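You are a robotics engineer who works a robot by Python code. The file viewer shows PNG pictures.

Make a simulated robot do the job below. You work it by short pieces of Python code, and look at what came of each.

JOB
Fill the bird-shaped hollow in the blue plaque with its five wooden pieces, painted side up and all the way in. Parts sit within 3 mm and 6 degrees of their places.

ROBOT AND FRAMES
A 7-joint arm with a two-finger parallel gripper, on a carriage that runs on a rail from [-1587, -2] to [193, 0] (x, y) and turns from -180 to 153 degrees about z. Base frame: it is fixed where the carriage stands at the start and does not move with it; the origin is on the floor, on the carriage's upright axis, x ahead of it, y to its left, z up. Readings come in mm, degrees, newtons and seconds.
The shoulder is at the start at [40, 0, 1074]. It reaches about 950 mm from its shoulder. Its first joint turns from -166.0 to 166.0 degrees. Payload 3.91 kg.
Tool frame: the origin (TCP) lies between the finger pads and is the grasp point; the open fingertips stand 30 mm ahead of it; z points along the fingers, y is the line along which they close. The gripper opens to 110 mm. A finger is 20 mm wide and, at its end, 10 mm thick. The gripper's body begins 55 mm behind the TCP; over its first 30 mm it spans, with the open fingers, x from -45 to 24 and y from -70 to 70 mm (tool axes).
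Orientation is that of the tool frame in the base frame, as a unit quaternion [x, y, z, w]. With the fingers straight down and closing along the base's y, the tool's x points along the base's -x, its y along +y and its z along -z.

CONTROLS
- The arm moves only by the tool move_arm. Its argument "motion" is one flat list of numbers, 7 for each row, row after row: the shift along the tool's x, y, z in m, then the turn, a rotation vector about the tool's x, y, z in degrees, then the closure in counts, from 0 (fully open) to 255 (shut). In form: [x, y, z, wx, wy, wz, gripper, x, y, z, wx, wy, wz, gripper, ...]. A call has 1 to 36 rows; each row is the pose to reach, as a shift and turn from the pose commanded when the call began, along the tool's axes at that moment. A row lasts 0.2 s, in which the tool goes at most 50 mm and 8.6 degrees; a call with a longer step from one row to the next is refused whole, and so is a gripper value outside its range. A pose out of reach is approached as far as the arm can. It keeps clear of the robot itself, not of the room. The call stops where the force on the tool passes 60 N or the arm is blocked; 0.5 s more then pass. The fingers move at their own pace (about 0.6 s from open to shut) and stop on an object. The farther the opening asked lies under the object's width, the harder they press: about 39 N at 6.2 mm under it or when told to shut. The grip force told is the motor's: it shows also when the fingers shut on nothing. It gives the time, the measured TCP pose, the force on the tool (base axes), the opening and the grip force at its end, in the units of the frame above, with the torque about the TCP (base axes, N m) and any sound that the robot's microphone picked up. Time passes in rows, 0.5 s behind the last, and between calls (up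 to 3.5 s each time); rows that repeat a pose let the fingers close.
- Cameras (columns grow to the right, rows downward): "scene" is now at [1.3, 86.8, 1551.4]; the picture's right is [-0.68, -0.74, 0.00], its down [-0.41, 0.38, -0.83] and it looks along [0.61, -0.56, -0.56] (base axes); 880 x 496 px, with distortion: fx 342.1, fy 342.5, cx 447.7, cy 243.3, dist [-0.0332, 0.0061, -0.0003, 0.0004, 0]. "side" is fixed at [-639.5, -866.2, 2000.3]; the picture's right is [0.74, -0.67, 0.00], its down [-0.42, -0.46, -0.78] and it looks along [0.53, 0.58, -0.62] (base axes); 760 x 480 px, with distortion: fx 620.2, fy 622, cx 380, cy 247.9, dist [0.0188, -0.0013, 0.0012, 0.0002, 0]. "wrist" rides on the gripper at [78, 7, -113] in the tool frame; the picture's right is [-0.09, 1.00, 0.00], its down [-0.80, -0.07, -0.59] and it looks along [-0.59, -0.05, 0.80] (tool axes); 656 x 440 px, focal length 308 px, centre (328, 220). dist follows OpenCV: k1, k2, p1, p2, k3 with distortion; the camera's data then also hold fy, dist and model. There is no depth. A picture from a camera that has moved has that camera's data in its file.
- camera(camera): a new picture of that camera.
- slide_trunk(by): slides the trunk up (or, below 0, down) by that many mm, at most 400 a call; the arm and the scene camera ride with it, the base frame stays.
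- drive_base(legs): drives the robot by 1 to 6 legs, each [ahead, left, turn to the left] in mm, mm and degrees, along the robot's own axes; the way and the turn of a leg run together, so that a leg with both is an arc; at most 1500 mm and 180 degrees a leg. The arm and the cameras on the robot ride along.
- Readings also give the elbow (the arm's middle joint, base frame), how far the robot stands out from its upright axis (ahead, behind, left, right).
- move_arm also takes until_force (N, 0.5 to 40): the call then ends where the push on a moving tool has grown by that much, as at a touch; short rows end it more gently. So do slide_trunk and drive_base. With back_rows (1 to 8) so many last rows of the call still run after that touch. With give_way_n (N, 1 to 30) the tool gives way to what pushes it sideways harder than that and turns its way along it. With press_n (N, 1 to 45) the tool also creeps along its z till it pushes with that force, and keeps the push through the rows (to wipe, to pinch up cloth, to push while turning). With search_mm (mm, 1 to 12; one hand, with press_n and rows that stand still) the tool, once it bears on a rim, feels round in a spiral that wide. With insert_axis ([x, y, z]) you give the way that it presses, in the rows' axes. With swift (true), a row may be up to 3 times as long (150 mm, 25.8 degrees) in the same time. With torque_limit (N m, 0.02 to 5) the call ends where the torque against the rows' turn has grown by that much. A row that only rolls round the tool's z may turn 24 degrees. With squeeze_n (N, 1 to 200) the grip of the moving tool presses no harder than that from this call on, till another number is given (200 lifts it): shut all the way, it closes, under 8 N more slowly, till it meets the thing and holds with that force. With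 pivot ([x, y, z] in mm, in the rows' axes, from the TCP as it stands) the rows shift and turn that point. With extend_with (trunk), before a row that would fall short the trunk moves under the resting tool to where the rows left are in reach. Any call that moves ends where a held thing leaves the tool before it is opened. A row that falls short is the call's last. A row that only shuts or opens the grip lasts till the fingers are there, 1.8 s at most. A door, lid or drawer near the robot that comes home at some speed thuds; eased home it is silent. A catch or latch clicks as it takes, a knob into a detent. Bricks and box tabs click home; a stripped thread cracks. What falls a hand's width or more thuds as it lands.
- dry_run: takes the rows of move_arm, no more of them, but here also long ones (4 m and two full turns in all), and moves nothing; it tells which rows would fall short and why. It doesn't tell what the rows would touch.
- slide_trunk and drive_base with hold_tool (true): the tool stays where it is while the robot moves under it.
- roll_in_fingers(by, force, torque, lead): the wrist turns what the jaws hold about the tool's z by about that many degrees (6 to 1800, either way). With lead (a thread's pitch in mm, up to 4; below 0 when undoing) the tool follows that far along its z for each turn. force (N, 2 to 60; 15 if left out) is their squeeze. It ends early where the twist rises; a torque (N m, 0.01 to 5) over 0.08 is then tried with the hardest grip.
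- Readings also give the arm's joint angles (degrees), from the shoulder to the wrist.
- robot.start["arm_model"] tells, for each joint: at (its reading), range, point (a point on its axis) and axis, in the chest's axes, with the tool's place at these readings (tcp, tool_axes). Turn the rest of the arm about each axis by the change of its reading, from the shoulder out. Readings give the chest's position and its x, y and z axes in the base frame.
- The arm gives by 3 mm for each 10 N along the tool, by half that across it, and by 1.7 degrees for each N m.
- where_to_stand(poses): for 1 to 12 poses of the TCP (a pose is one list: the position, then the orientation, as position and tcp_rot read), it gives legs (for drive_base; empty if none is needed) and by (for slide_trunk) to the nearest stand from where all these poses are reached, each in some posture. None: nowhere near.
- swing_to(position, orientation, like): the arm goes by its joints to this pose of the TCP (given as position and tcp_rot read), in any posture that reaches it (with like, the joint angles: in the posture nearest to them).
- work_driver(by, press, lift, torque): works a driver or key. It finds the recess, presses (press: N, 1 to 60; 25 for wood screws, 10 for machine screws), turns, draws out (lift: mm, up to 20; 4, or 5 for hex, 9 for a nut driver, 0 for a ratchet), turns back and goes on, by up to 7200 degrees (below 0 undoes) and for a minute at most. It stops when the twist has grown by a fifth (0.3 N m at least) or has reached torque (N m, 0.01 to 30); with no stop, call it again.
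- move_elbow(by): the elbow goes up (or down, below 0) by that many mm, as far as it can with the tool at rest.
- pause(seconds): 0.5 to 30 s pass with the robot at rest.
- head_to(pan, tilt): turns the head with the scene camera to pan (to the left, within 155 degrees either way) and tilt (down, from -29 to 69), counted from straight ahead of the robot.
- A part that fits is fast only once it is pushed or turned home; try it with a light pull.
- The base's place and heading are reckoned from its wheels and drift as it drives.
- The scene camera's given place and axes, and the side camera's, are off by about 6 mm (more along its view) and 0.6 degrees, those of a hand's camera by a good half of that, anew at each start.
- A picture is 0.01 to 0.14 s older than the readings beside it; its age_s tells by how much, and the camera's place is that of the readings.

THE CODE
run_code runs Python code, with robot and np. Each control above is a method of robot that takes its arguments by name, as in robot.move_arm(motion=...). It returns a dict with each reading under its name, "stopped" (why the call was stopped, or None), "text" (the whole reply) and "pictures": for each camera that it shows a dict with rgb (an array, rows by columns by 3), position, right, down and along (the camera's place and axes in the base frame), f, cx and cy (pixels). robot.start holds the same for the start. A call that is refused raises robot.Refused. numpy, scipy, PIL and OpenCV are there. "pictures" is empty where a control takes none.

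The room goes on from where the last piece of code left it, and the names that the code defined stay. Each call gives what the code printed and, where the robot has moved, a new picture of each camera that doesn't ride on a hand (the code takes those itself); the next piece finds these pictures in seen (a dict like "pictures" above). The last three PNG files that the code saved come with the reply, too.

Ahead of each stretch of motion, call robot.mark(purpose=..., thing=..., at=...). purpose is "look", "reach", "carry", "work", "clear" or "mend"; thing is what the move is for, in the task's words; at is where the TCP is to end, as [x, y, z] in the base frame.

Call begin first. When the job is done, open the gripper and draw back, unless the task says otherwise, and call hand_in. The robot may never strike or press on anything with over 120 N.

Request:
begin()

```text
The code runs in /workdir/runs/start0.
clock: 0.0
position: [181.3, -401.2, 1107.6]
tcp_rot: [0.0, 1.0, 0.0, 0.0]
contact_force: [-0.2, -0.9, -0.7]
ft_torque: [0.01, 0.0, -0.02]
finger_gap: 109.9
finger_force: 0.0
joint angles: [75.3, 7.8, 5.2, 109.8, -0.8, 62.5, -69.9]
elbow: [67.5, -85.1, 1446.2]
trunk travel left (down, up): [-519.0, 71.0]
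robot x, y, heading: [0.5, 0.8, -0.1]
stands out: [403.0, 1797.0, 230.0, 471.0]
chest position: [-0.3, -0.2, 1073.7]
chest axes: [[1.0, 0.0, 0.0], [0.0, 1.0, 0.0], [0.0, 0.0, 1.0]]
head pan, tilt: [-42.6, 34.1]
at 0 s; pictures: scene, side
```

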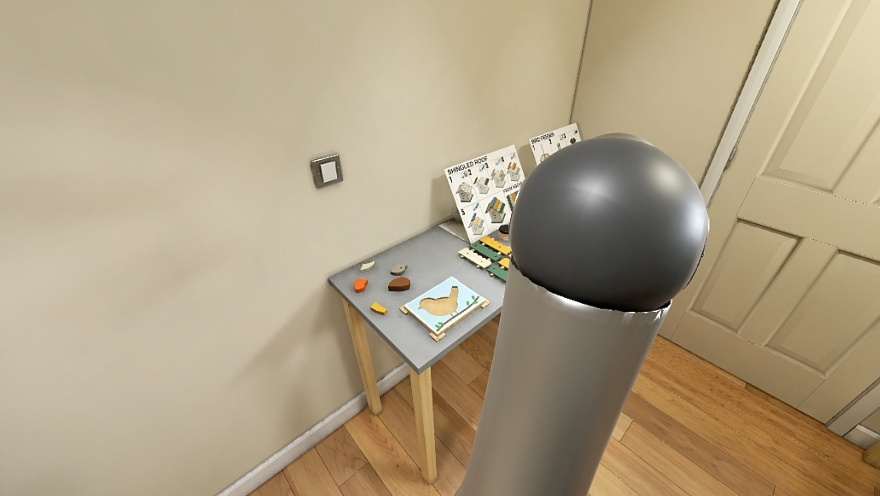

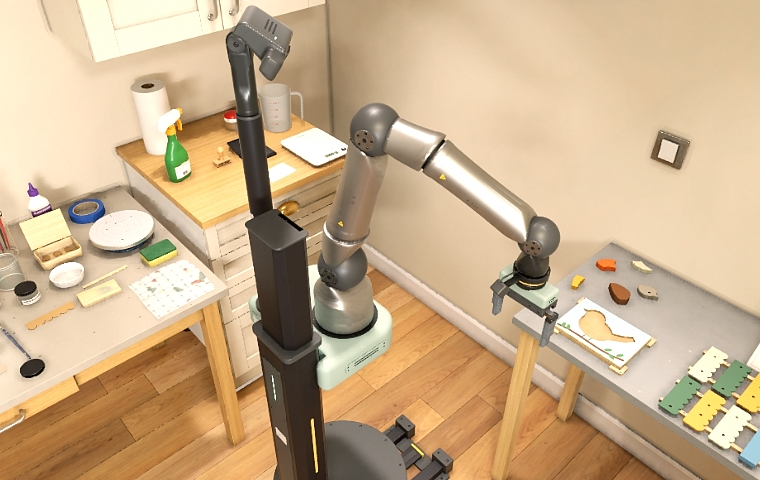

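```python
import numpy as np, cv2
from PIL import Image
s=robot.start
for k,v in s.items():
    if k!='pictures': print(k, v)
for n,p in s['pictures'].items():
    print(n,{k:(v if k!='rgb' else v.shape) for k,v in p.items()})
def crop(p,box,sc,name):
    im=Image.fromarray(p['rgb']).crop(box)
    im=im.resize((int(im.width*sc),int(im.height*sc)),Image.BICUBIC); im.save(name)
crop(s['pictures']['scene'],(320,220,520,370),6,'a.png')
crop(s['pictures']['side'],(520,230,700,390),6,'b.png')
r=robot.camera(camera='wrist')
print(r['text'])
Image.fromarray(r['pictures']['wrist']['rgb']).save('c.png')
print({k:(v if k!='rgb' else v.shape) for k,v in r['pictures']['wrist'].items()})
```

```text
stopped None
text clock: 0.0
position: [181.3, -401.2, 1107.6]
tcp_rot: [0.0, 1.0, 0.0, 0.0]
contact_force: [-0.2, -0.9, -0.7]
ft_torque: [0.01, 0.0, -0.02]
finger_gap: 109.9
finger_force: 0.0
joint angles: [75.3, 7.8, 5.2, 109.8, -0.8, 62.5, -69.9]
elbow: [67.5, -85.1, 1446.2]
trunk travel left (down, up): [-519.0, 71.0]
robot x, y, heading: [0.5, 0.8, -0.1]
stands out: [403.0, 1797.0, 230.0, 471.0]
chest position: [-0.3, -0.2, 1073.7]
chest axes: [[1.0, 0.0, 0.0], [0.0, 1.0, 0.0], [0.0, 0.0, 1.0]]
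head pan, tilt: [-42.6, 34.1]
clock 0.0
position [181.3, -401.2, 1107.6]
tcp_rot [0.0, 1.0, 0.0, 0.0]
contact_force [-0.2, -0.9, -0.7]
ft_torque [0.01, 0.0, -0.02]
finger_gap 109.9
finger_force 0.0
joint angles [75.3, 7.8, 5.2, 109.8, -0.8, 62.5, -69.9]
elbow [67.5, -85.1, 1446.2]
trunk travel left (down, up) [-519.0, 71.0]
robot x, y, heading [0.5, 0.8, -0.1]
stands out [403.0, 1797.0, 230.0, 471.0]
chest position [-0.3, -0.2, 1073.7]
chest axes [[1.0, 0.0, 0.0], [0.0, 1.0, 0.0], [0.0, 0.0, 1.0]]
head pan, tilt [-42.6, 34.1]
arm_model {'at': [75.34, 7.81, 5.16, 109.76, -0.79, 62.46, -69.85], 'range': [[-164.0, 164.0], [-84.0, 118.0], [-147.0, 147.0], [2.0, 147.0], [-164.0, 164.0], [-115.0, 115.0], [-172.0, 172.0]], 'point': [[40.0, 0.0, -160.0], [40.0, 0.0, 0.0], [43.9, -15.0, 112.9], [65.8, -85.2, 371.4], [106.5, -197.7, 351.6], [181.2, -401.5, 238.4], [181.2, -401.5, 168.4]], 'axis': [[0.0, 0.0, -1.0], [0.9674, 0.2532, 0.0], [0.0344, -0.1315, 0.9907], [0.941, 0.3383, 0.0122], [0.3053, -0.8325, -0.4623], [0.9389, 0.3443, 0.0], [0.0001, -0.0001, -1.0]], 'slides': [False, False, False, False, False, False, False], 'tcp': [181.2, -401.5, 33.4], 'tool_axes': [[-1.0, 0.0001, -0.0001], [0.0001, 1.0, -0.0001], [0.0001, -0.0001, -1.0]]}
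scene {'position': array([1.3000e+00, 8.6800e+01, 1.5514e+03]), 'right': array([-0.6767, -0.7363,  0.    ]), 'down': array([-0.4123,  0.3789, -0.8285]), 'along': array([ 0.6101, -0.5606, -0.5599]), 'f': 342.1, 'cx': 447.7, 'cy': 243.3, 'fy': 342.5, 'dist': array([-0.0332,  0.0061, -0.0003,  0.0004,  0.    ]), 'model': 'radial', 'age_s': 0.036, 'rgb': (496, 880, 3)}
wrist {'position': array([ 103.3, -395. , 1220.5]), 'right': array([8.92e-02, 9.96e-01, 2.00e-04]), 'down': array([ 0.8009, -0.0719,  0.5944]), 'along': array([ 0.5921, -0.0529, -0.8042]), 'f': 308.5, 'cx': 328.0, 'cy': 220.0, 'age_s': 0.024, 'rgb': (440, 656, 3)}
side {'position': array([-639.5, -866.2, 2000.3]), 'right': array([ 0.7395, -0.6732,  0.    ]), 'down': array([-0.418 , -0.4592, -0.7838]), 'along': array([ 0.5276,  0.5796, -0.621 ]), 'f': 620.2, 'cx': 380.0, 'cy': 247.9, 'fy': 622.0, 'dist': array([ 0.0188, -0.0013,  0.0012,  0.0002,  0.    ]), 'model': 'radial', 'age_s': 0.051, 'rgb': (480, 760, 3)}
taken
{'position': array([ 103.3, -395. , 1220.5]), 'right': array([8.92e-02, 9.96e-01, 2.00e-04]), 'down': array([ 0.8009, -0.0719,  0.5944]), 'along': array([ 0.5921, -0.0529, -0.8042]), 'f': 308.5, 'cx': 328.0, 'cy': 220.0, 'age_s': 0.024, 'rgb': (440, 656, 3)}
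at 0 s; pictures: a.png, b.png, c.png
```

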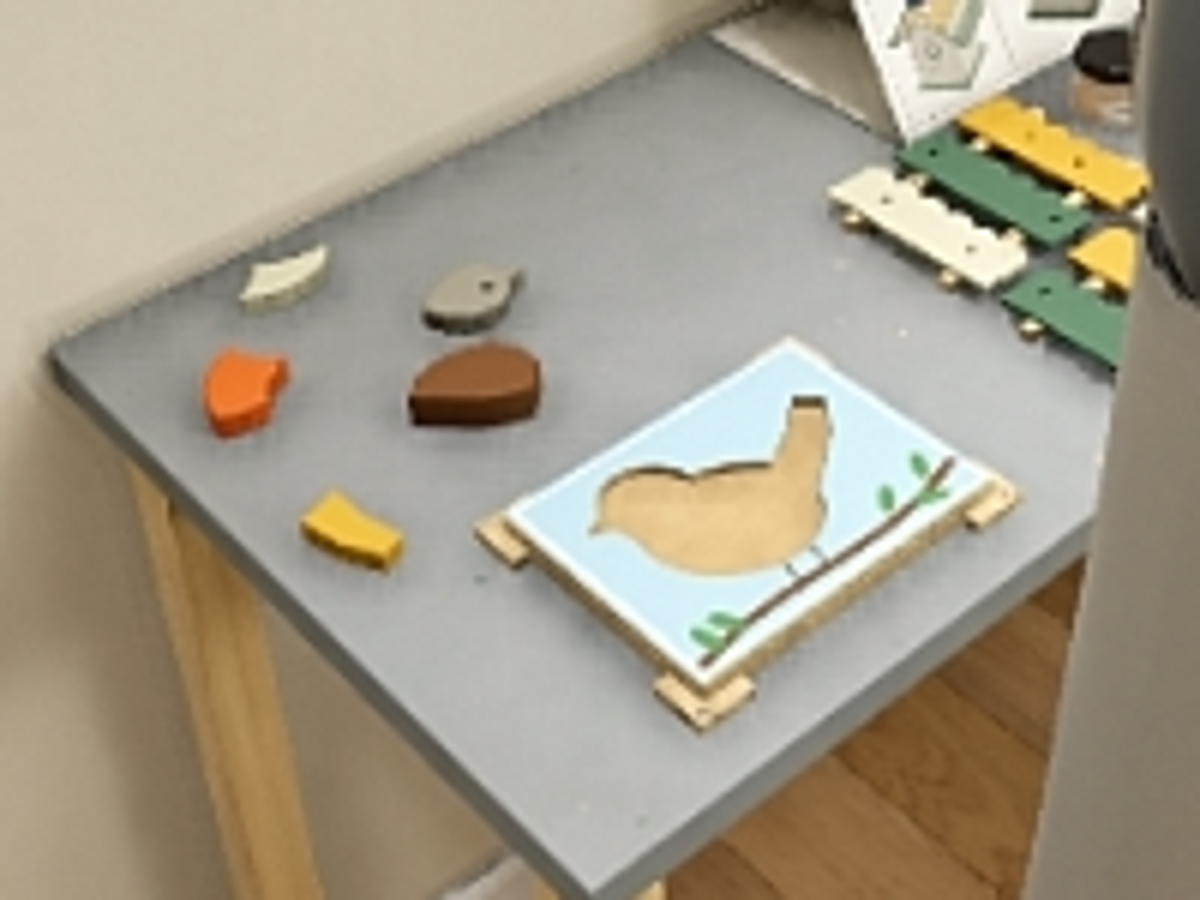

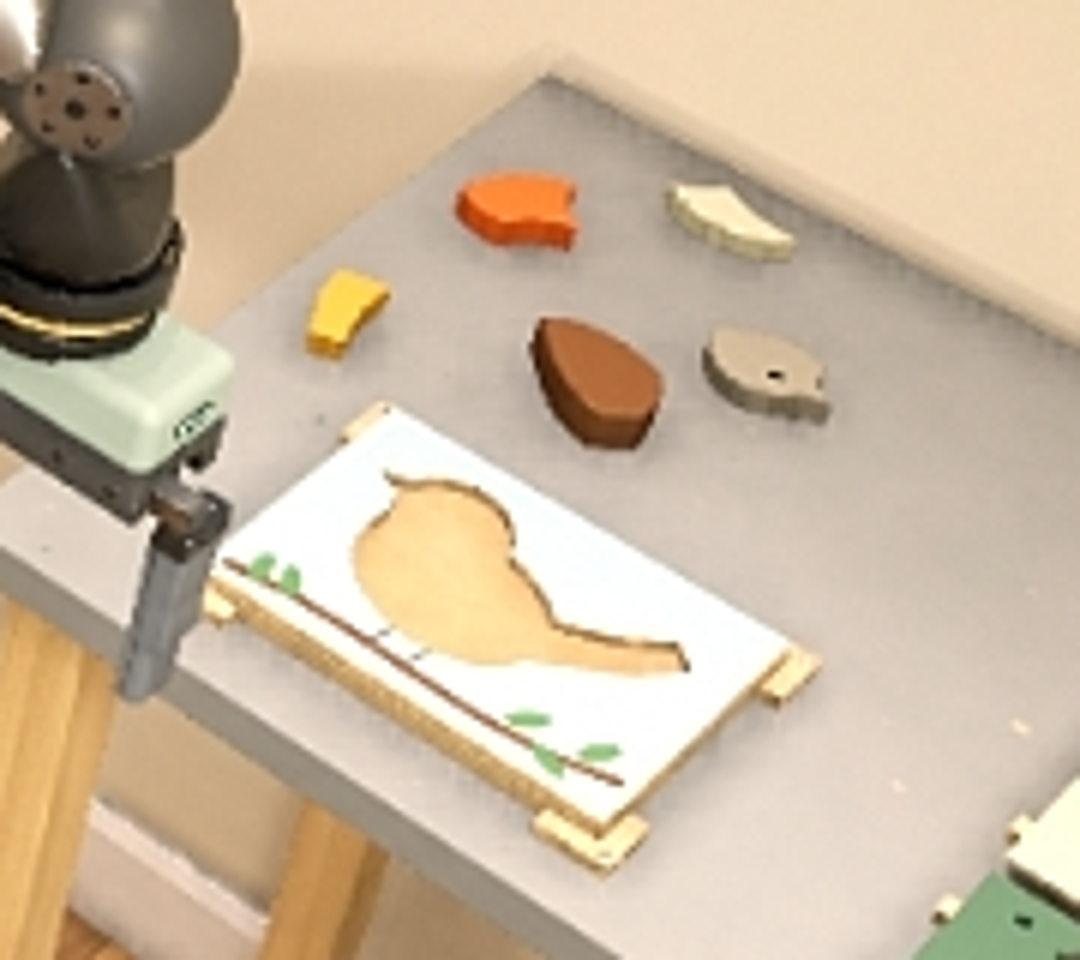

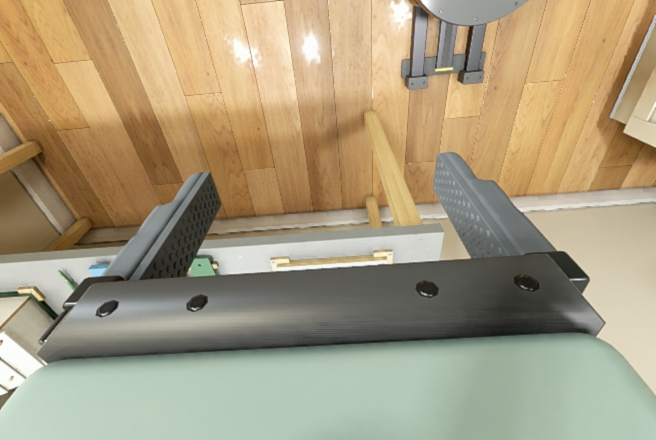

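```python
from scipy.spatial.transform import Rotation as Rot
def camR(p): 
    R=np.array([p['right'],p['down'],p['along']],float).T
    U,_,Vt=np.linalg.svd(R); return U@Vt
def Kof(p): return np.array([[p['f'],0,p['cx']],[0,p.get('fy',p['f']),p['cy']],[0,0,1.]])
def ray(p,uv):
    uv=np.array(uv,float).reshape(-1,1,2)
    n=cv2.undistortPoints(uv,Kof(p),np.array(p.get('dist',np.zeros(5)),float)).reshape(-1,2)
    d=np.c_[n,np.ones(len(n))]@camR(p).T
    return d/np.linalg.norm(d,axis=1,keepdims=True)
def proj(p,X):
    X=np.array(X,float).reshape(-1,3)
    Xc=(X-np.array(p['position']))@camR(p)
    uv,_=cv2.projectPoints(Xc,np.zeros(3),np.zeros(3),Kof(p),np.array(p.get('dist',np.zeros(5)),float))
    return uv.reshape(-1,2)
def onz(p,uv,z):
    d=ray(p,uv); o=np.array(p['position'],float)
    return o+d*((z-o[2])/d[:,2:3])
def tri(obs):
    A=np.zeros((3,3));b=np.zeros(3);L=[]
    for p,uv in obs:
        d=ray(p,uv)[0];o=np.array(p['position'],float);M=np.eye(3)-np.outer(d,d);A+=M;b+=M@o;L.append((M,o))
    X=np.linalg.solve(A,b); return X,[np.linalg.norm(M@(X-o)) for M,o in L]
S0=s['pictures']['scene'];D0=s['pictures']['side'];W0=s['pictures']['wrist']
a=lambda x,y:(320+x/6-.5,220+y/6-.5)
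b=lambda x,y:(520+x/6-.5,230+y/6-.5)
pts={'pl_farleft':((505,514),(391,405)),'pl_farright':((790,337),(793,645)),'pl_nearright':((993,472),(604,823)),'tablecorner':((50,352),(549,76)),'eye':((487,286),(776,375)),
'beak':((590,532),(385,472)),'yellow':((352,525),(345,303)),'orange':((240,385),(520,198)),'cream':((285,272),(728,212)),'brown':((478,368),(600,368))}
for k,(u,v) in pts.items():
    X,e=tri([(S0,a(*u)),(D0,b(*v))]);print(k,X.round(1),np.round(e,1))
```

```text
pl_farleft [ 628.9 -314.4  831.4] [3. 3.]
pl_farright [ 633.5 -512.5  828. ] [5.5 5.5]
pl_nearright [ 483.1 -512.4  830.6] [6.1 6.1]
tablecorner [ 930.9 -216.2  806.5] [1.2 1.2]
eye [ 787.6 -419.3  825.4] [4.3 4.3]
beak [ 590.1 -337.3  831.2] [3.7 3.7]
yellow [ 679.2 -257.1  826. ] [2.5 2.5]
orange [ 808.6 -270.5  826.9] [2.4 2.4]
cream [ 880.4 -342.6  823.6] [3.5 3.5]
brown [ 721.  -366.2  835.5] [5.2 5.2]
at 0 s; pictures: none, as the robot has not moved
```

```python
def rect(p,x0,x1,y0,y1,z,res=0.4,interp=cv2.INTER_CUBIC):
    # picture: up = +x, left = +y
    xs=np.arange(x1,x0,-res); ys=np.arange(y1,y0,-res)
    XX,YY=np.meshgrid(xs,ys,indexing='ij')
    P=np.stack([XX,YY,np.full_like(XX,z)],-1).reshape(-1,3)
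    Xc=(P-np.array(p['position']))@camR(p)
    n=Xc[:,:2]/Xc[:,2:3]
    d=np.array(p.get('dist',np.zeros(5)),float); r2=(n**2).sum(1)
    k=1+d[0]*r2+d[1]*r2**2+d[4]*r2**3
    x=n[:,0]*k+2*d[2]*n[:,0]*n[:,1]+d[3]*(r2+2*n[:,0]**2); y=n[:,1]*k+d[2]*(r2+2*n[:,1]**2)+2*d[3]*n[:,0]*n[:,1]
    u=(p['f']*x+p['cx']).reshape(XX.shape).astype(np.float32); v=(p.get('fy',p['f'])*y+p['cy']).reshape(XX.shape).astype(np.float32)
    return cv2.remap(p['rgb'],u,v,interp)
def avgpic(cam,n=6):
    ps=[robot.camera(camera=cam)['pictures'][cam] for _ in range(n)]
    p=dict(ps[-1]); p['f32']=np.mean([q['rgb'].astype(np.float32) for q in ps],0); p['rgb']=np.clip(p['f32']+.5,0,255).astype(np.uint8)
    p['sd']=float(np.std([q['rgb'].astype(np.float32) for q in ps],0).mean())
    return p
S1=avgpic('scene');D1=avgpic('side');print(S1['sd'],D1['sd'])
A=rect(S1,440,940,-560,-200,828,0.5);B=rect(D1,440,940,-560,-200,828,0.5)
Image.fromarray(np.hstack([A,B])).save('a.png')
def qdown(yaw):
    # yaw: turn about base z of the start orientation
    return (Rot.from_euler('z',yaw,degrees=True)*Rot.from_quat([0,1,0,0])).as_quat()
for yaw in (0,-30,-90,60,90):
    poses=[[880,-343,845,*qdown(yaw)],[880,-343,920,*qdown(yaw)],[560,-420,855,*qdown(yaw)],[560,-420,950,*qdown(yaw)]]
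    try:
        r=robot.where_to_stand(poses=[[float(x) for x in p] for p in poses]);print(yaw,r['text'])
    except Exception as e: print(yaw,e)
```

```text
0.6642723083496094 0.6888887882232666
0 legs: None
by: None
-30 legs: None
by: None
-90 legs: None
by: None
60 legs: None
by: None
90 legs: None
by: None
at 0 s; pictures: scene, side, a.png
```

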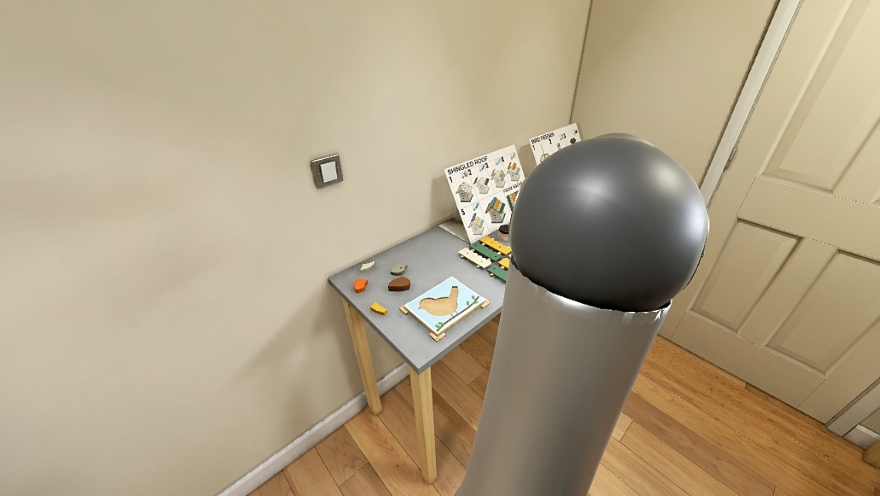

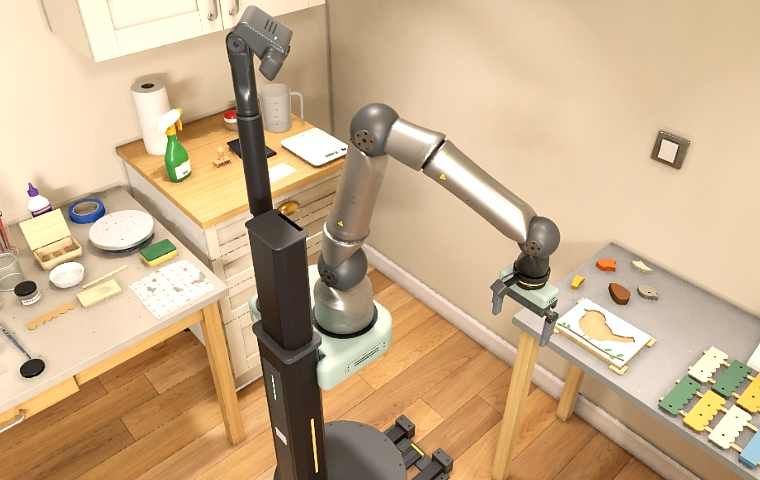

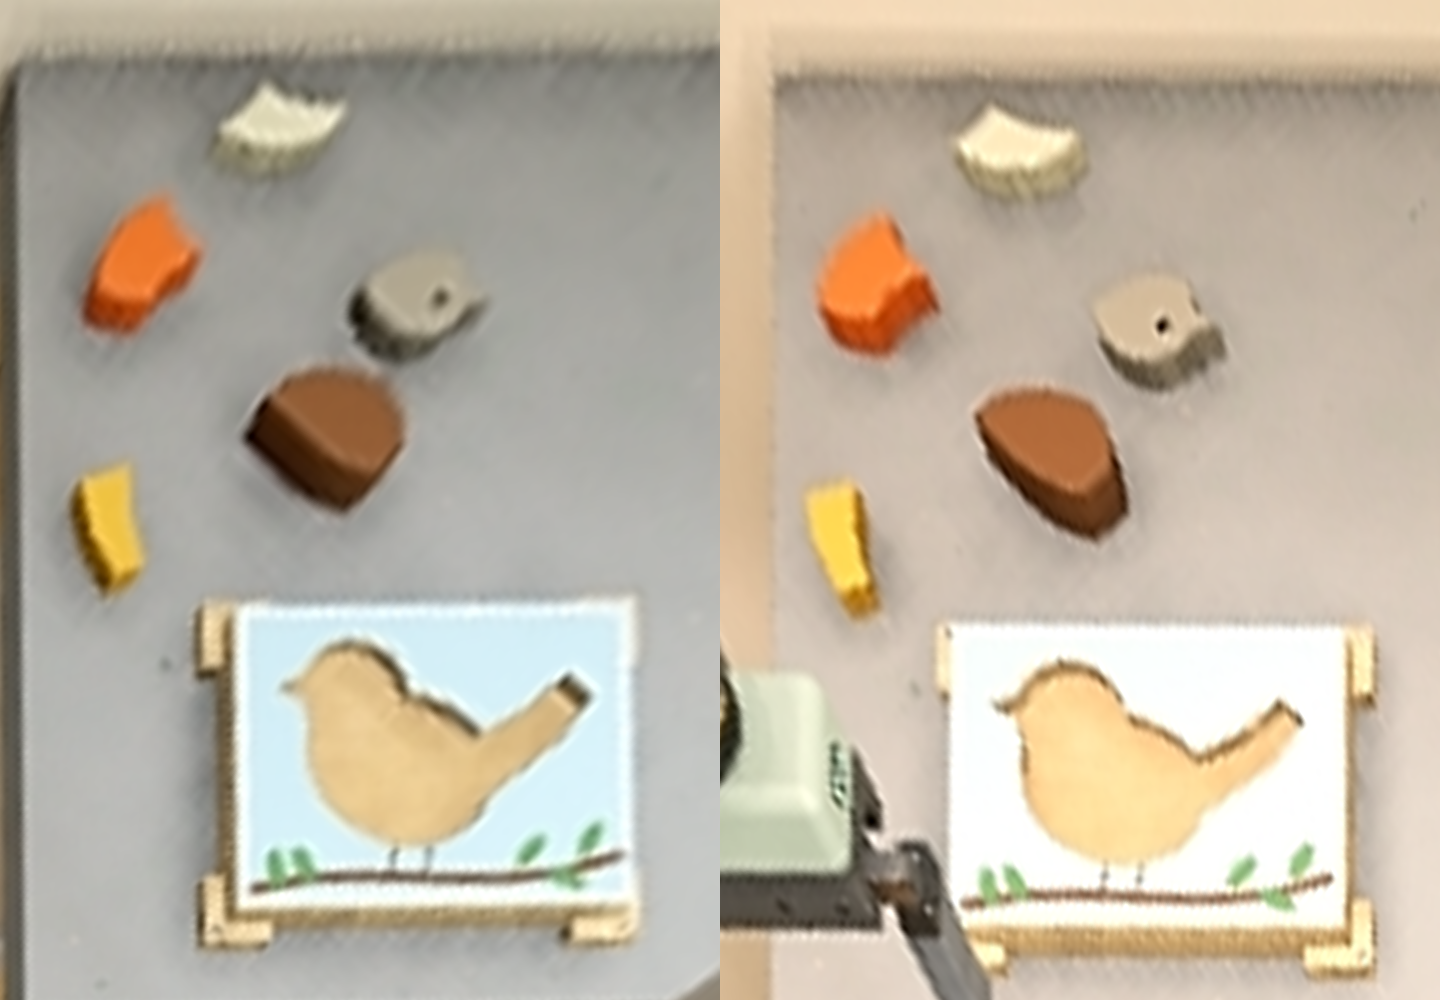

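```python
def Rtool(yaw,lean=0,leandir=0):
    # lean: fingers point towards base direction leandir (deg from +x) by lean degrees
    ax=np.array([np.sin(np.radians(leandir)),-np.cos(np.radians(leandir)),0])
    return Rot.from_rotvec(ax*np.radians(lean))*Rot.from_euler('z',yaw,degrees=True)*Rot.from_quat([0,1,0,0])
print(Rtool(0,20,0).as_matrix().round(2))
def wts(poses):
    r=robot.where_to_stand(poses=[[float(x) for x in (*p,*R.as_quat())] for p,R in poses]);return r['text'].replace('\n',' ')
for x in (790,820,840,850,860,870,880):
    print(x,wts([((x,-343,845),Rtool(0))]), '|', wts([((x,-343,845),Rtool(-90))]))
for lean in (5,10,15,20):
    print(lean,wts([((880,-343,845),Rtool(0,lean,0))]))
print(wts([((810,-270,845),Rtool(0)),((790,-420,845),Rtool(0)),((560,-420,855),Rtool(0))]))
for k,(u,v) in {'tablenear':((595,893),None)}.items():
    print(onz(S0,a(*u),810))
print(onz(S0,a(50,352),810),onz(S0,a(700,35),810),onz(D0,b(549,76),810),onz(D0,b(1075,362),810))
crop(D1,(470,210,590,360),7,'a.png')
```

```text
[[-0.94  0.    0.34]
 [ 0.    1.    0.  ]
 [-0.34  0.   -0.94]]
790 legs: [[197.7, 0.2, 0.0]] by: 0.0 | legs: [[197.7, 0.2, 0.0]] by: 0.0
820 legs: [[197.7, 0.2, 0.0]] by: 0.0 | legs: [[197.7, 0.2, 0.0]] by: 0.0
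840 legs: [[197.7, 0.2, 0.0]] by: 0.0 | legs: [[197.7, 0.2, 0.0]] by: 0.0
850 legs: [[197.7, 0.2, 0.0]] by: 0.0 | legs: [[197.7, 0.2, 0.0]] by: 0.0
860 legs: [[197.7, 0.2, 0.0], [0.0, 0.0, -30.0]] by: 0.0 | legs: [[197.7, 0.2, 0.0], [0.0, 0.0, -30.0]] by: 0.0
870 legs: None by: None | legs: None by: None
880 legs: None by: None | legs: None by: None
5 legs: None by: None
10 legs: [[197.7, 0.2, 0.0]] by: 0.0
15 legs: [[197.7, 0.2, 0.0]] by: 0.0
20 legs: [[197.7, 0.2, 0.0]] by: 0.0
legs: [[197.7, 0.2, 0.0]] by: 0.0
[[ 444.58994397 -221.09174715  810.        ]]
[[ 928.3179826  -215.19015364  810.        ]] [[ 940.85278467 -710.87482667  810.        ]] [[ 924.28990772 -218.58143618  810.        ]] [[ 912.0503331  -503.91271908  810.        ]]
at 0 s; pictures: scene, side, a.png
```

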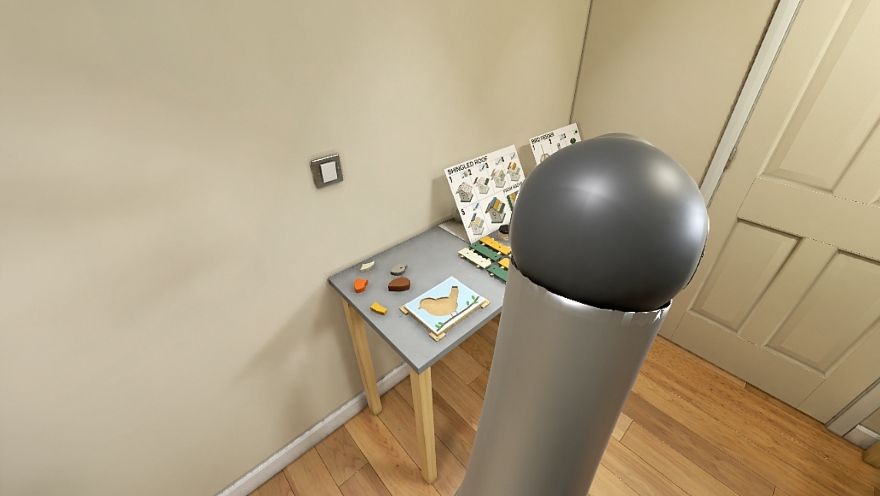

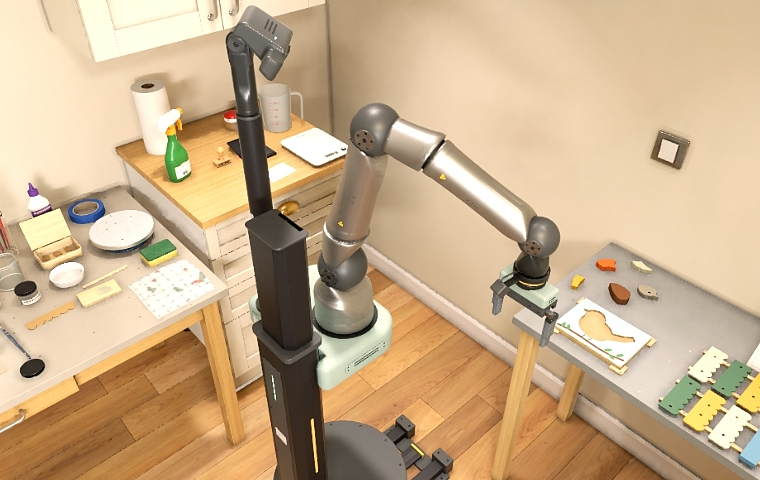

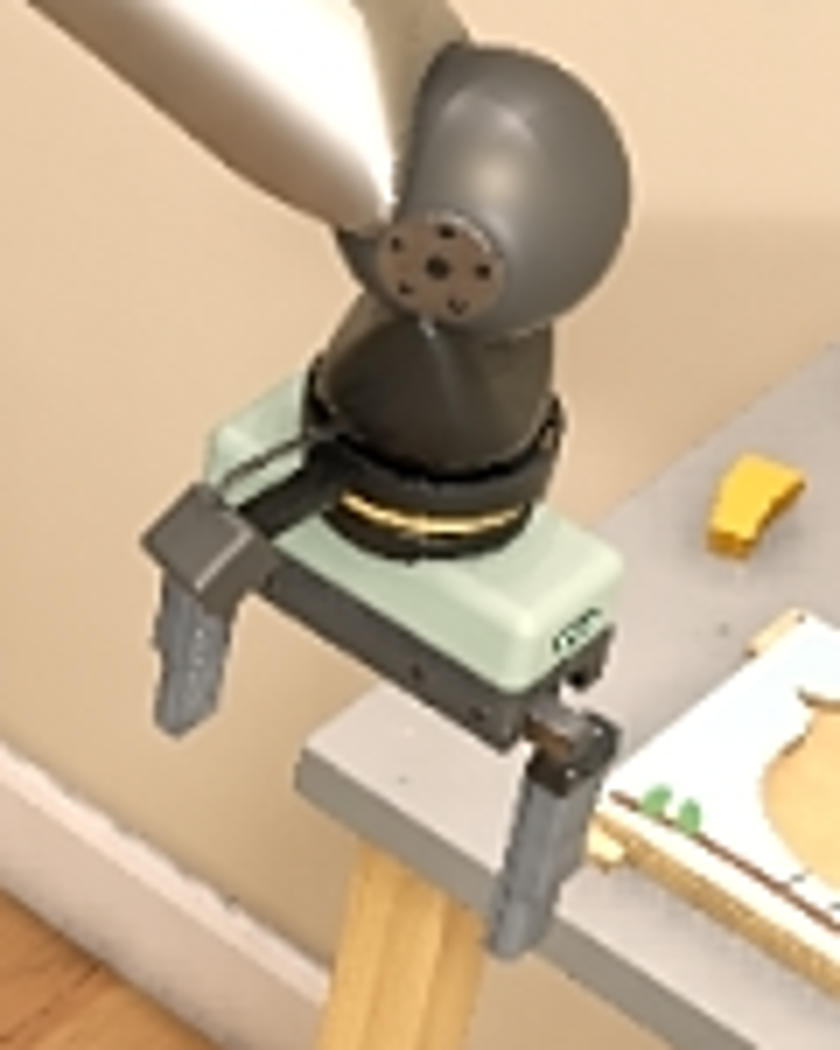

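```python
from scipy.spatial.transform import Slerp
from scipy.interpolate import PchipInterpolator, CubicSpline
ST={'r':robot.start,'g':0}
PICS=[]
def pose(r=None):
    r=r or ST['r']; return np.array(r['position'],float),Rot.from_quat(r['tcp_rot'])
def brief(r):
    p,R=pose(r); M=R.as_matrix()
    yaw=np.degrees(np.arctan2(-M[0,1],M[1,1]))
    print('t',r['clock'],'pos',p,'yaw %.2f'%yaw,'z-axis',M[:,2].round(4),'F',r['contact_force'],'T',r['ft_torque'],'gap',r['finger_gap'],'gf',r['finger_force'],'stopped',r['stopped'],'J',r['joint angles'])
def gap2c(g): return float(np.clip(255*(1-g/110.),0,255))
def plan(wps,v=42,w=7.5,minrows=2,blend=True,start=None,g0=None):
    # wps: list of (pos,Rot,grip counts); smooth path with rounded corners, eased ends
    p0,R0=start or pose()
    P=[p0]+[np.array(x[0],float) for x in wps]; Rs=[R0]+[x[1] for x in wps]; G=[ST['g'] if g0 is None else g0]+[x[2] for x in wps]
    dp=[];dq=[];dg=[]
    for i in range(len(P)-1):
        c=max(np.linalg.norm(P[i+1]-P[i])/v,np.degrees((Rs[i].inv()*Rs[i+1]).magnitude())/w,0.3)
        n=max(int(c*40),4); t=np.arange(n)/n
        dp+=list(P[i]+np.outer(t,P[i+1]-P[i])); dq+=list(Slerp([0,1],Rot.concatenate([Rs[i],Rs[i+1]]))(t).as_quat()); dg+=list(G[i]+t*(G[i+1]-G[i]))
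    dp.append(P[-1]);dq.append(Rs[-1].as_quat());dg.append(G[-1])
    dp=np.array(dp);dq=np.array(dq);dg=np.array(dg,float)
    for i in range(1,len(dq)):
        if dq[i]@dq[i-1]<0: dq[i]*=-1
    k=60 if blend else 30   # moving mean: rounds corners and eases both ends
    def sm(A):
        A=A.reshape(len(A),-1); Ap=np.vstack([np.repeat(A[:1],k,0),A,np.repeat(A[-1:],k,0)])
        return np.stack([np.convolve(Ap[:,j],np.ones(k+1)/(k+1),'valid') for j in range(A.shape[1])],1)
    dp,dq,dg=sm(dp),sm(dq),sm(dg)[:,0]
    n=max(int(np.ceil((len(dp)-1)/40)),minrows)
    idx=np.round(np.linspace(0,len(dp)-1,n+1)[1:]).astype(int)
    return [(dp[i],Rot.from_quat(dq[i]),dg[i]) for i in idx]
def torows(path,start=None):
    p0,R0=start or pose(); rows=[]
    for p,R,g in path:
        rows+=list(R0.inv().apply(np.array(p,float)-p0)/1000)+list(np.degrees((R0.inv()*R).as_rotvec()))+[float(np.clip(round(g),0,255))]
    return [float(x) for x in rows]
def run(path,**kw):
    r=robot.move_arm(motion=torows(path),**kw); ST['r']=r; ST['g']=path[-1][2]; brief(r)
    extra=[l for l in r['text'].split('\n') if l.split(':')[0] not in ('clock','position','tcp_rot','contact_force','ft_torque','finger_gap','finger_force','joint angles','elbow','trunk travel left (down, up)','robot x, y, heading','stands out','chest position','chest axes','head pan, tilt')]
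    if extra: print('  >>',extra)
    return r
def go(wps,v=42,w=7.5,blend=True,**kw): return run(plan(wps,v,w,blend=blend),**kw)
def dry(wps,**k): return robot.dry_run(motion=torows(plan(wps,**k)))['text']
def snap(name,n=4):
    p=avgpic('wrist',n); p['tp'],p['tR']=pose(); p['name']=name; p['gap']=ST['r']['finger_gap']; PICS.append(p)
    Image.fromarray(p['rgb']).resize((1312,880),Image.BICUBIC).save('w.png'); return p
robot.mark(purpose='reach',thing='wooden pieces',at=[376,-401,1108])
r=robot.drive_base(legs=[[195,0,0]]);ST['r']=r;print(r['text'])
wp=[((565,-415,955),Rtool(0),0)]
print(dry(wp))
```

```text
clock: 1.7
position: [373.9, -401.5, 1109.2]
tcp_rot: [0.002, 1.0, 0.0, 0.0]
contact_force: [-0.1, -0.5, -0.1]
ft_torque: [-0.01, -0.02, 0.0]
finger_gap: 109.9
finger_force: 0.0
joint angles: [75.3, 7.8, 5.2, 109.8, -0.8, 62.5, -69.8]
elbow: [262.6, -85.3, 1448.3]
trunk travel left (down, up): [-519.0, 71.0]
robot x, y, heading: [192.8, -0.9, -0.0]
stands out: [231.0, 1991.0, 230.0, 472.0]
chest position: [193.6, 0.5, 1073.6]
chest axes: [[1.0, -0.0032, -0.0002], [0.0032, 1.0, 0.0], [0.0002, 0.0, 1.0]]
head pan, tilt: [-42.6, 34.1]
every row is in reach
at 2 s; pictures: scene, side
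```

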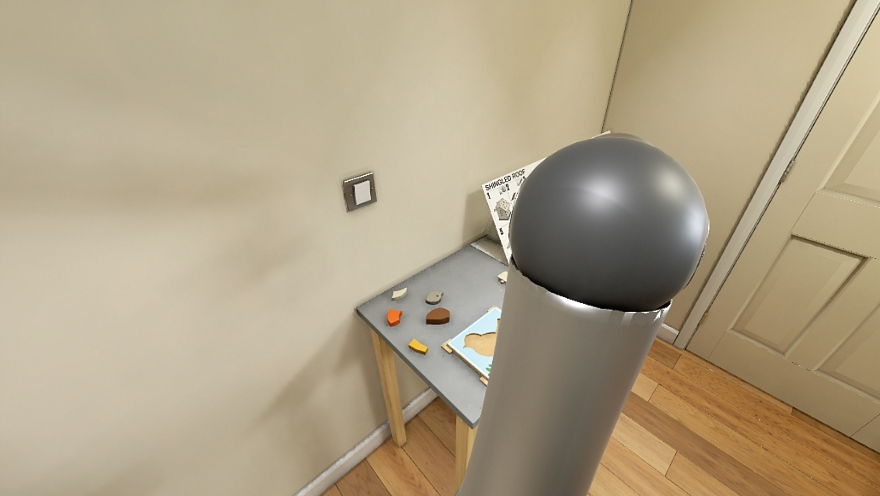

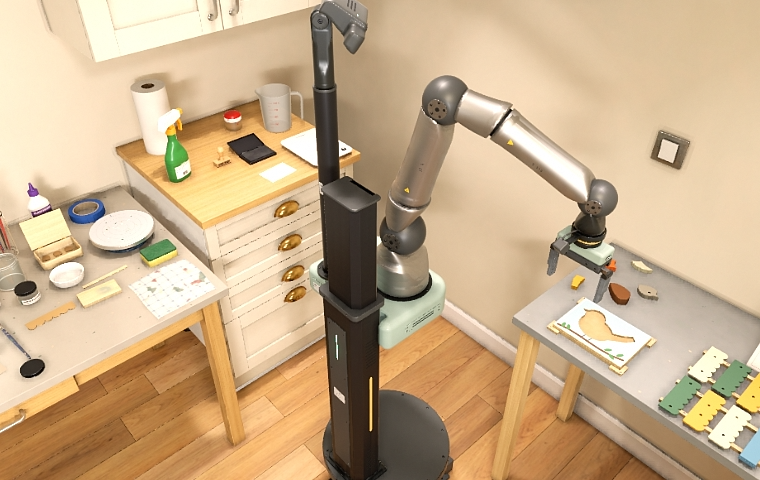

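```python
S2=avgpic('scene');D2=avgpic('side')
snap('start2')
robot.mark(purpose='reach',thing='wooden pieces',at=[565,-415,950])
go([((565,-415,950),Rtool(0),0)])
p=snap('plaque1')
Image.fromarray(rect(p,470,650,-530,-300,830,0.2)).save('a.png')
```

```text
t 4.4 pos [ 563.1 -415.9  947.3] yaw -0.23 z-axis [ 0.  0. -1.] F [0.2, -0.4, 0.3] T [-0.01, 0.0, 0.01] gap 109.9 gf 0.0 stopped None J [57.1, 33.6, 7.5, 99.4, -5.6, 47.3, -47.1]
  >> ["joints allow a turn about the tool's z of: [270.0, -170.0]"]
at 4 s; pictures: scene, side, w.png, a.png
```

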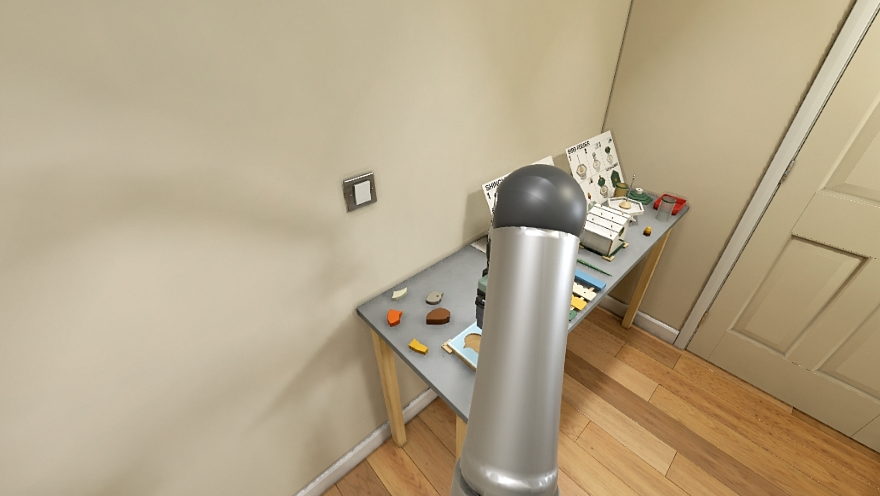

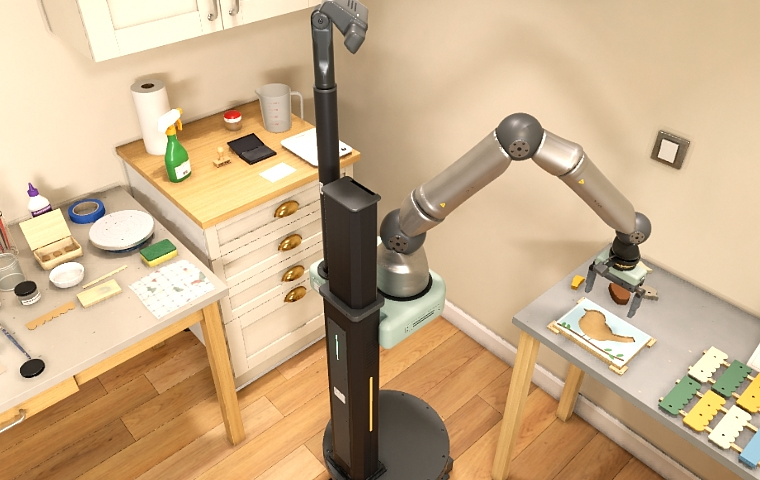

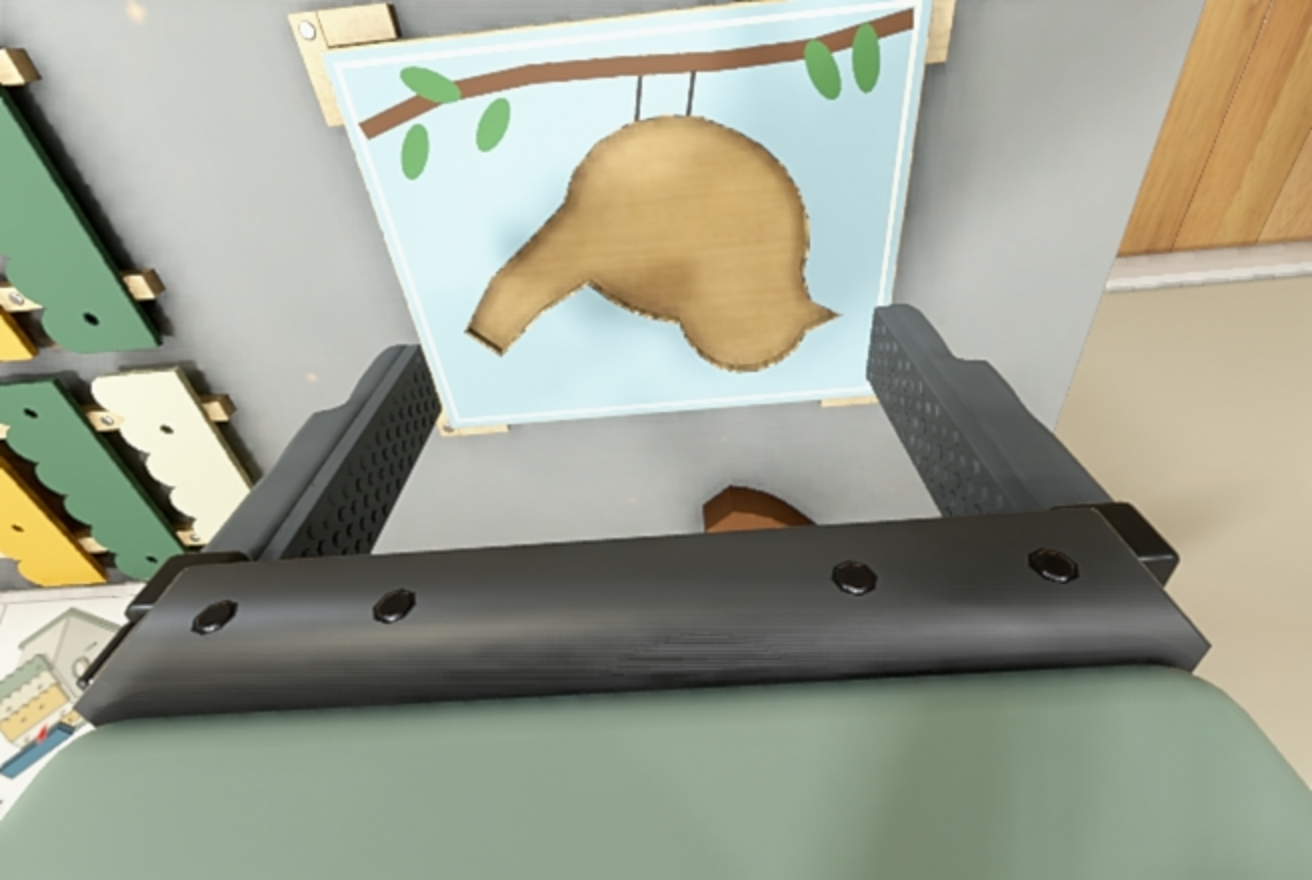

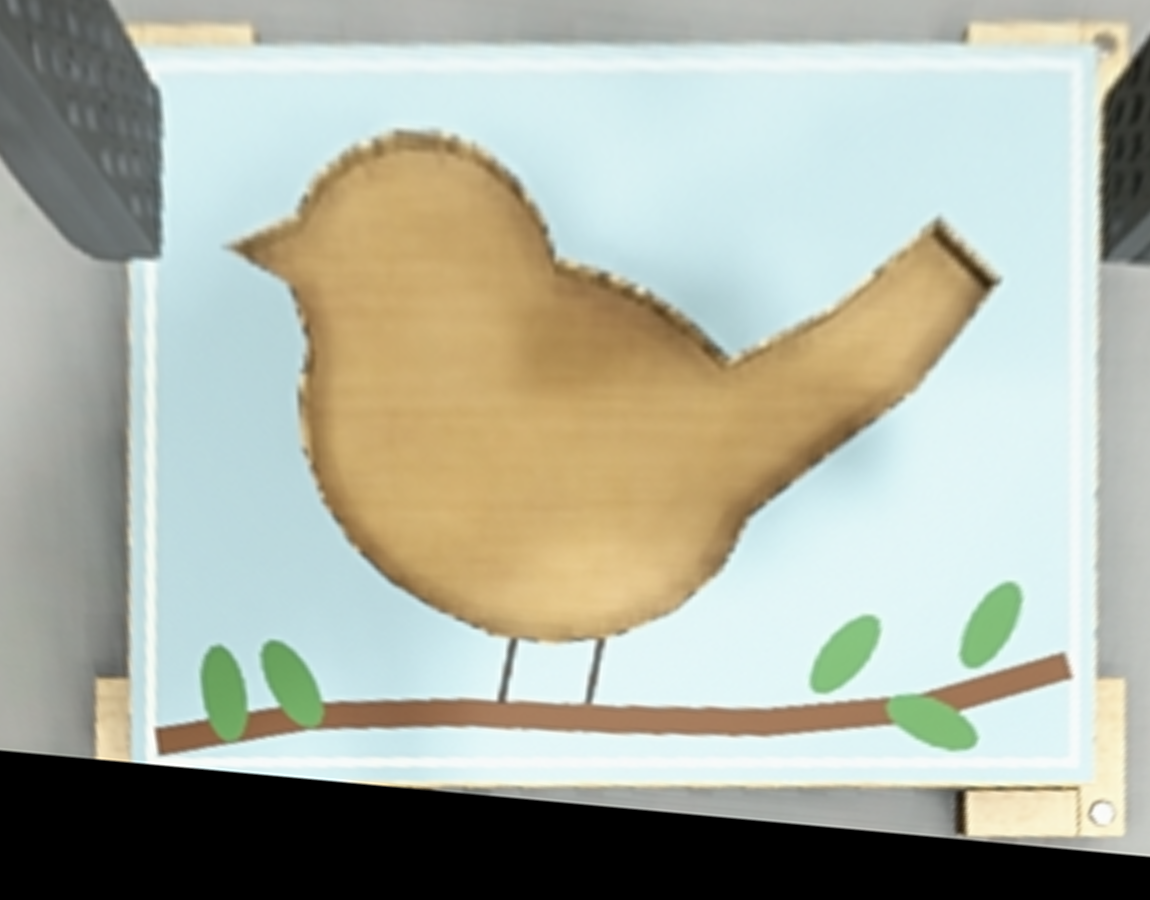

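```python
robot.mark(purpose='reach',thing='yellow tail piece',at=[695,-290,915])
go([((695,-290,915),Rtool(5),0)])
p=snap('pieces1')
Image.fromarray(rect(p,620,860,-460,-210,824,0.25)).save('a.png')
```

```text
t 6.0 pos [ 697.2 -289.9  917.3] yaw 5.04 z-axis [-0.0039 -0.0022 -1.    ] F [0.5, -0.3, 0.6] T [0.01, 0.0, 0.03] gap 109.9 gf 0.0 stopped None J [38.1, 38.4, 8.6, 96.9, -7.8, 45.4, -31.1]
  >> ["joints allow a turn about the tool's z of: [250.0, -180.0]"]
at 6 s; pictures: scene, side, w.png, a.png
```

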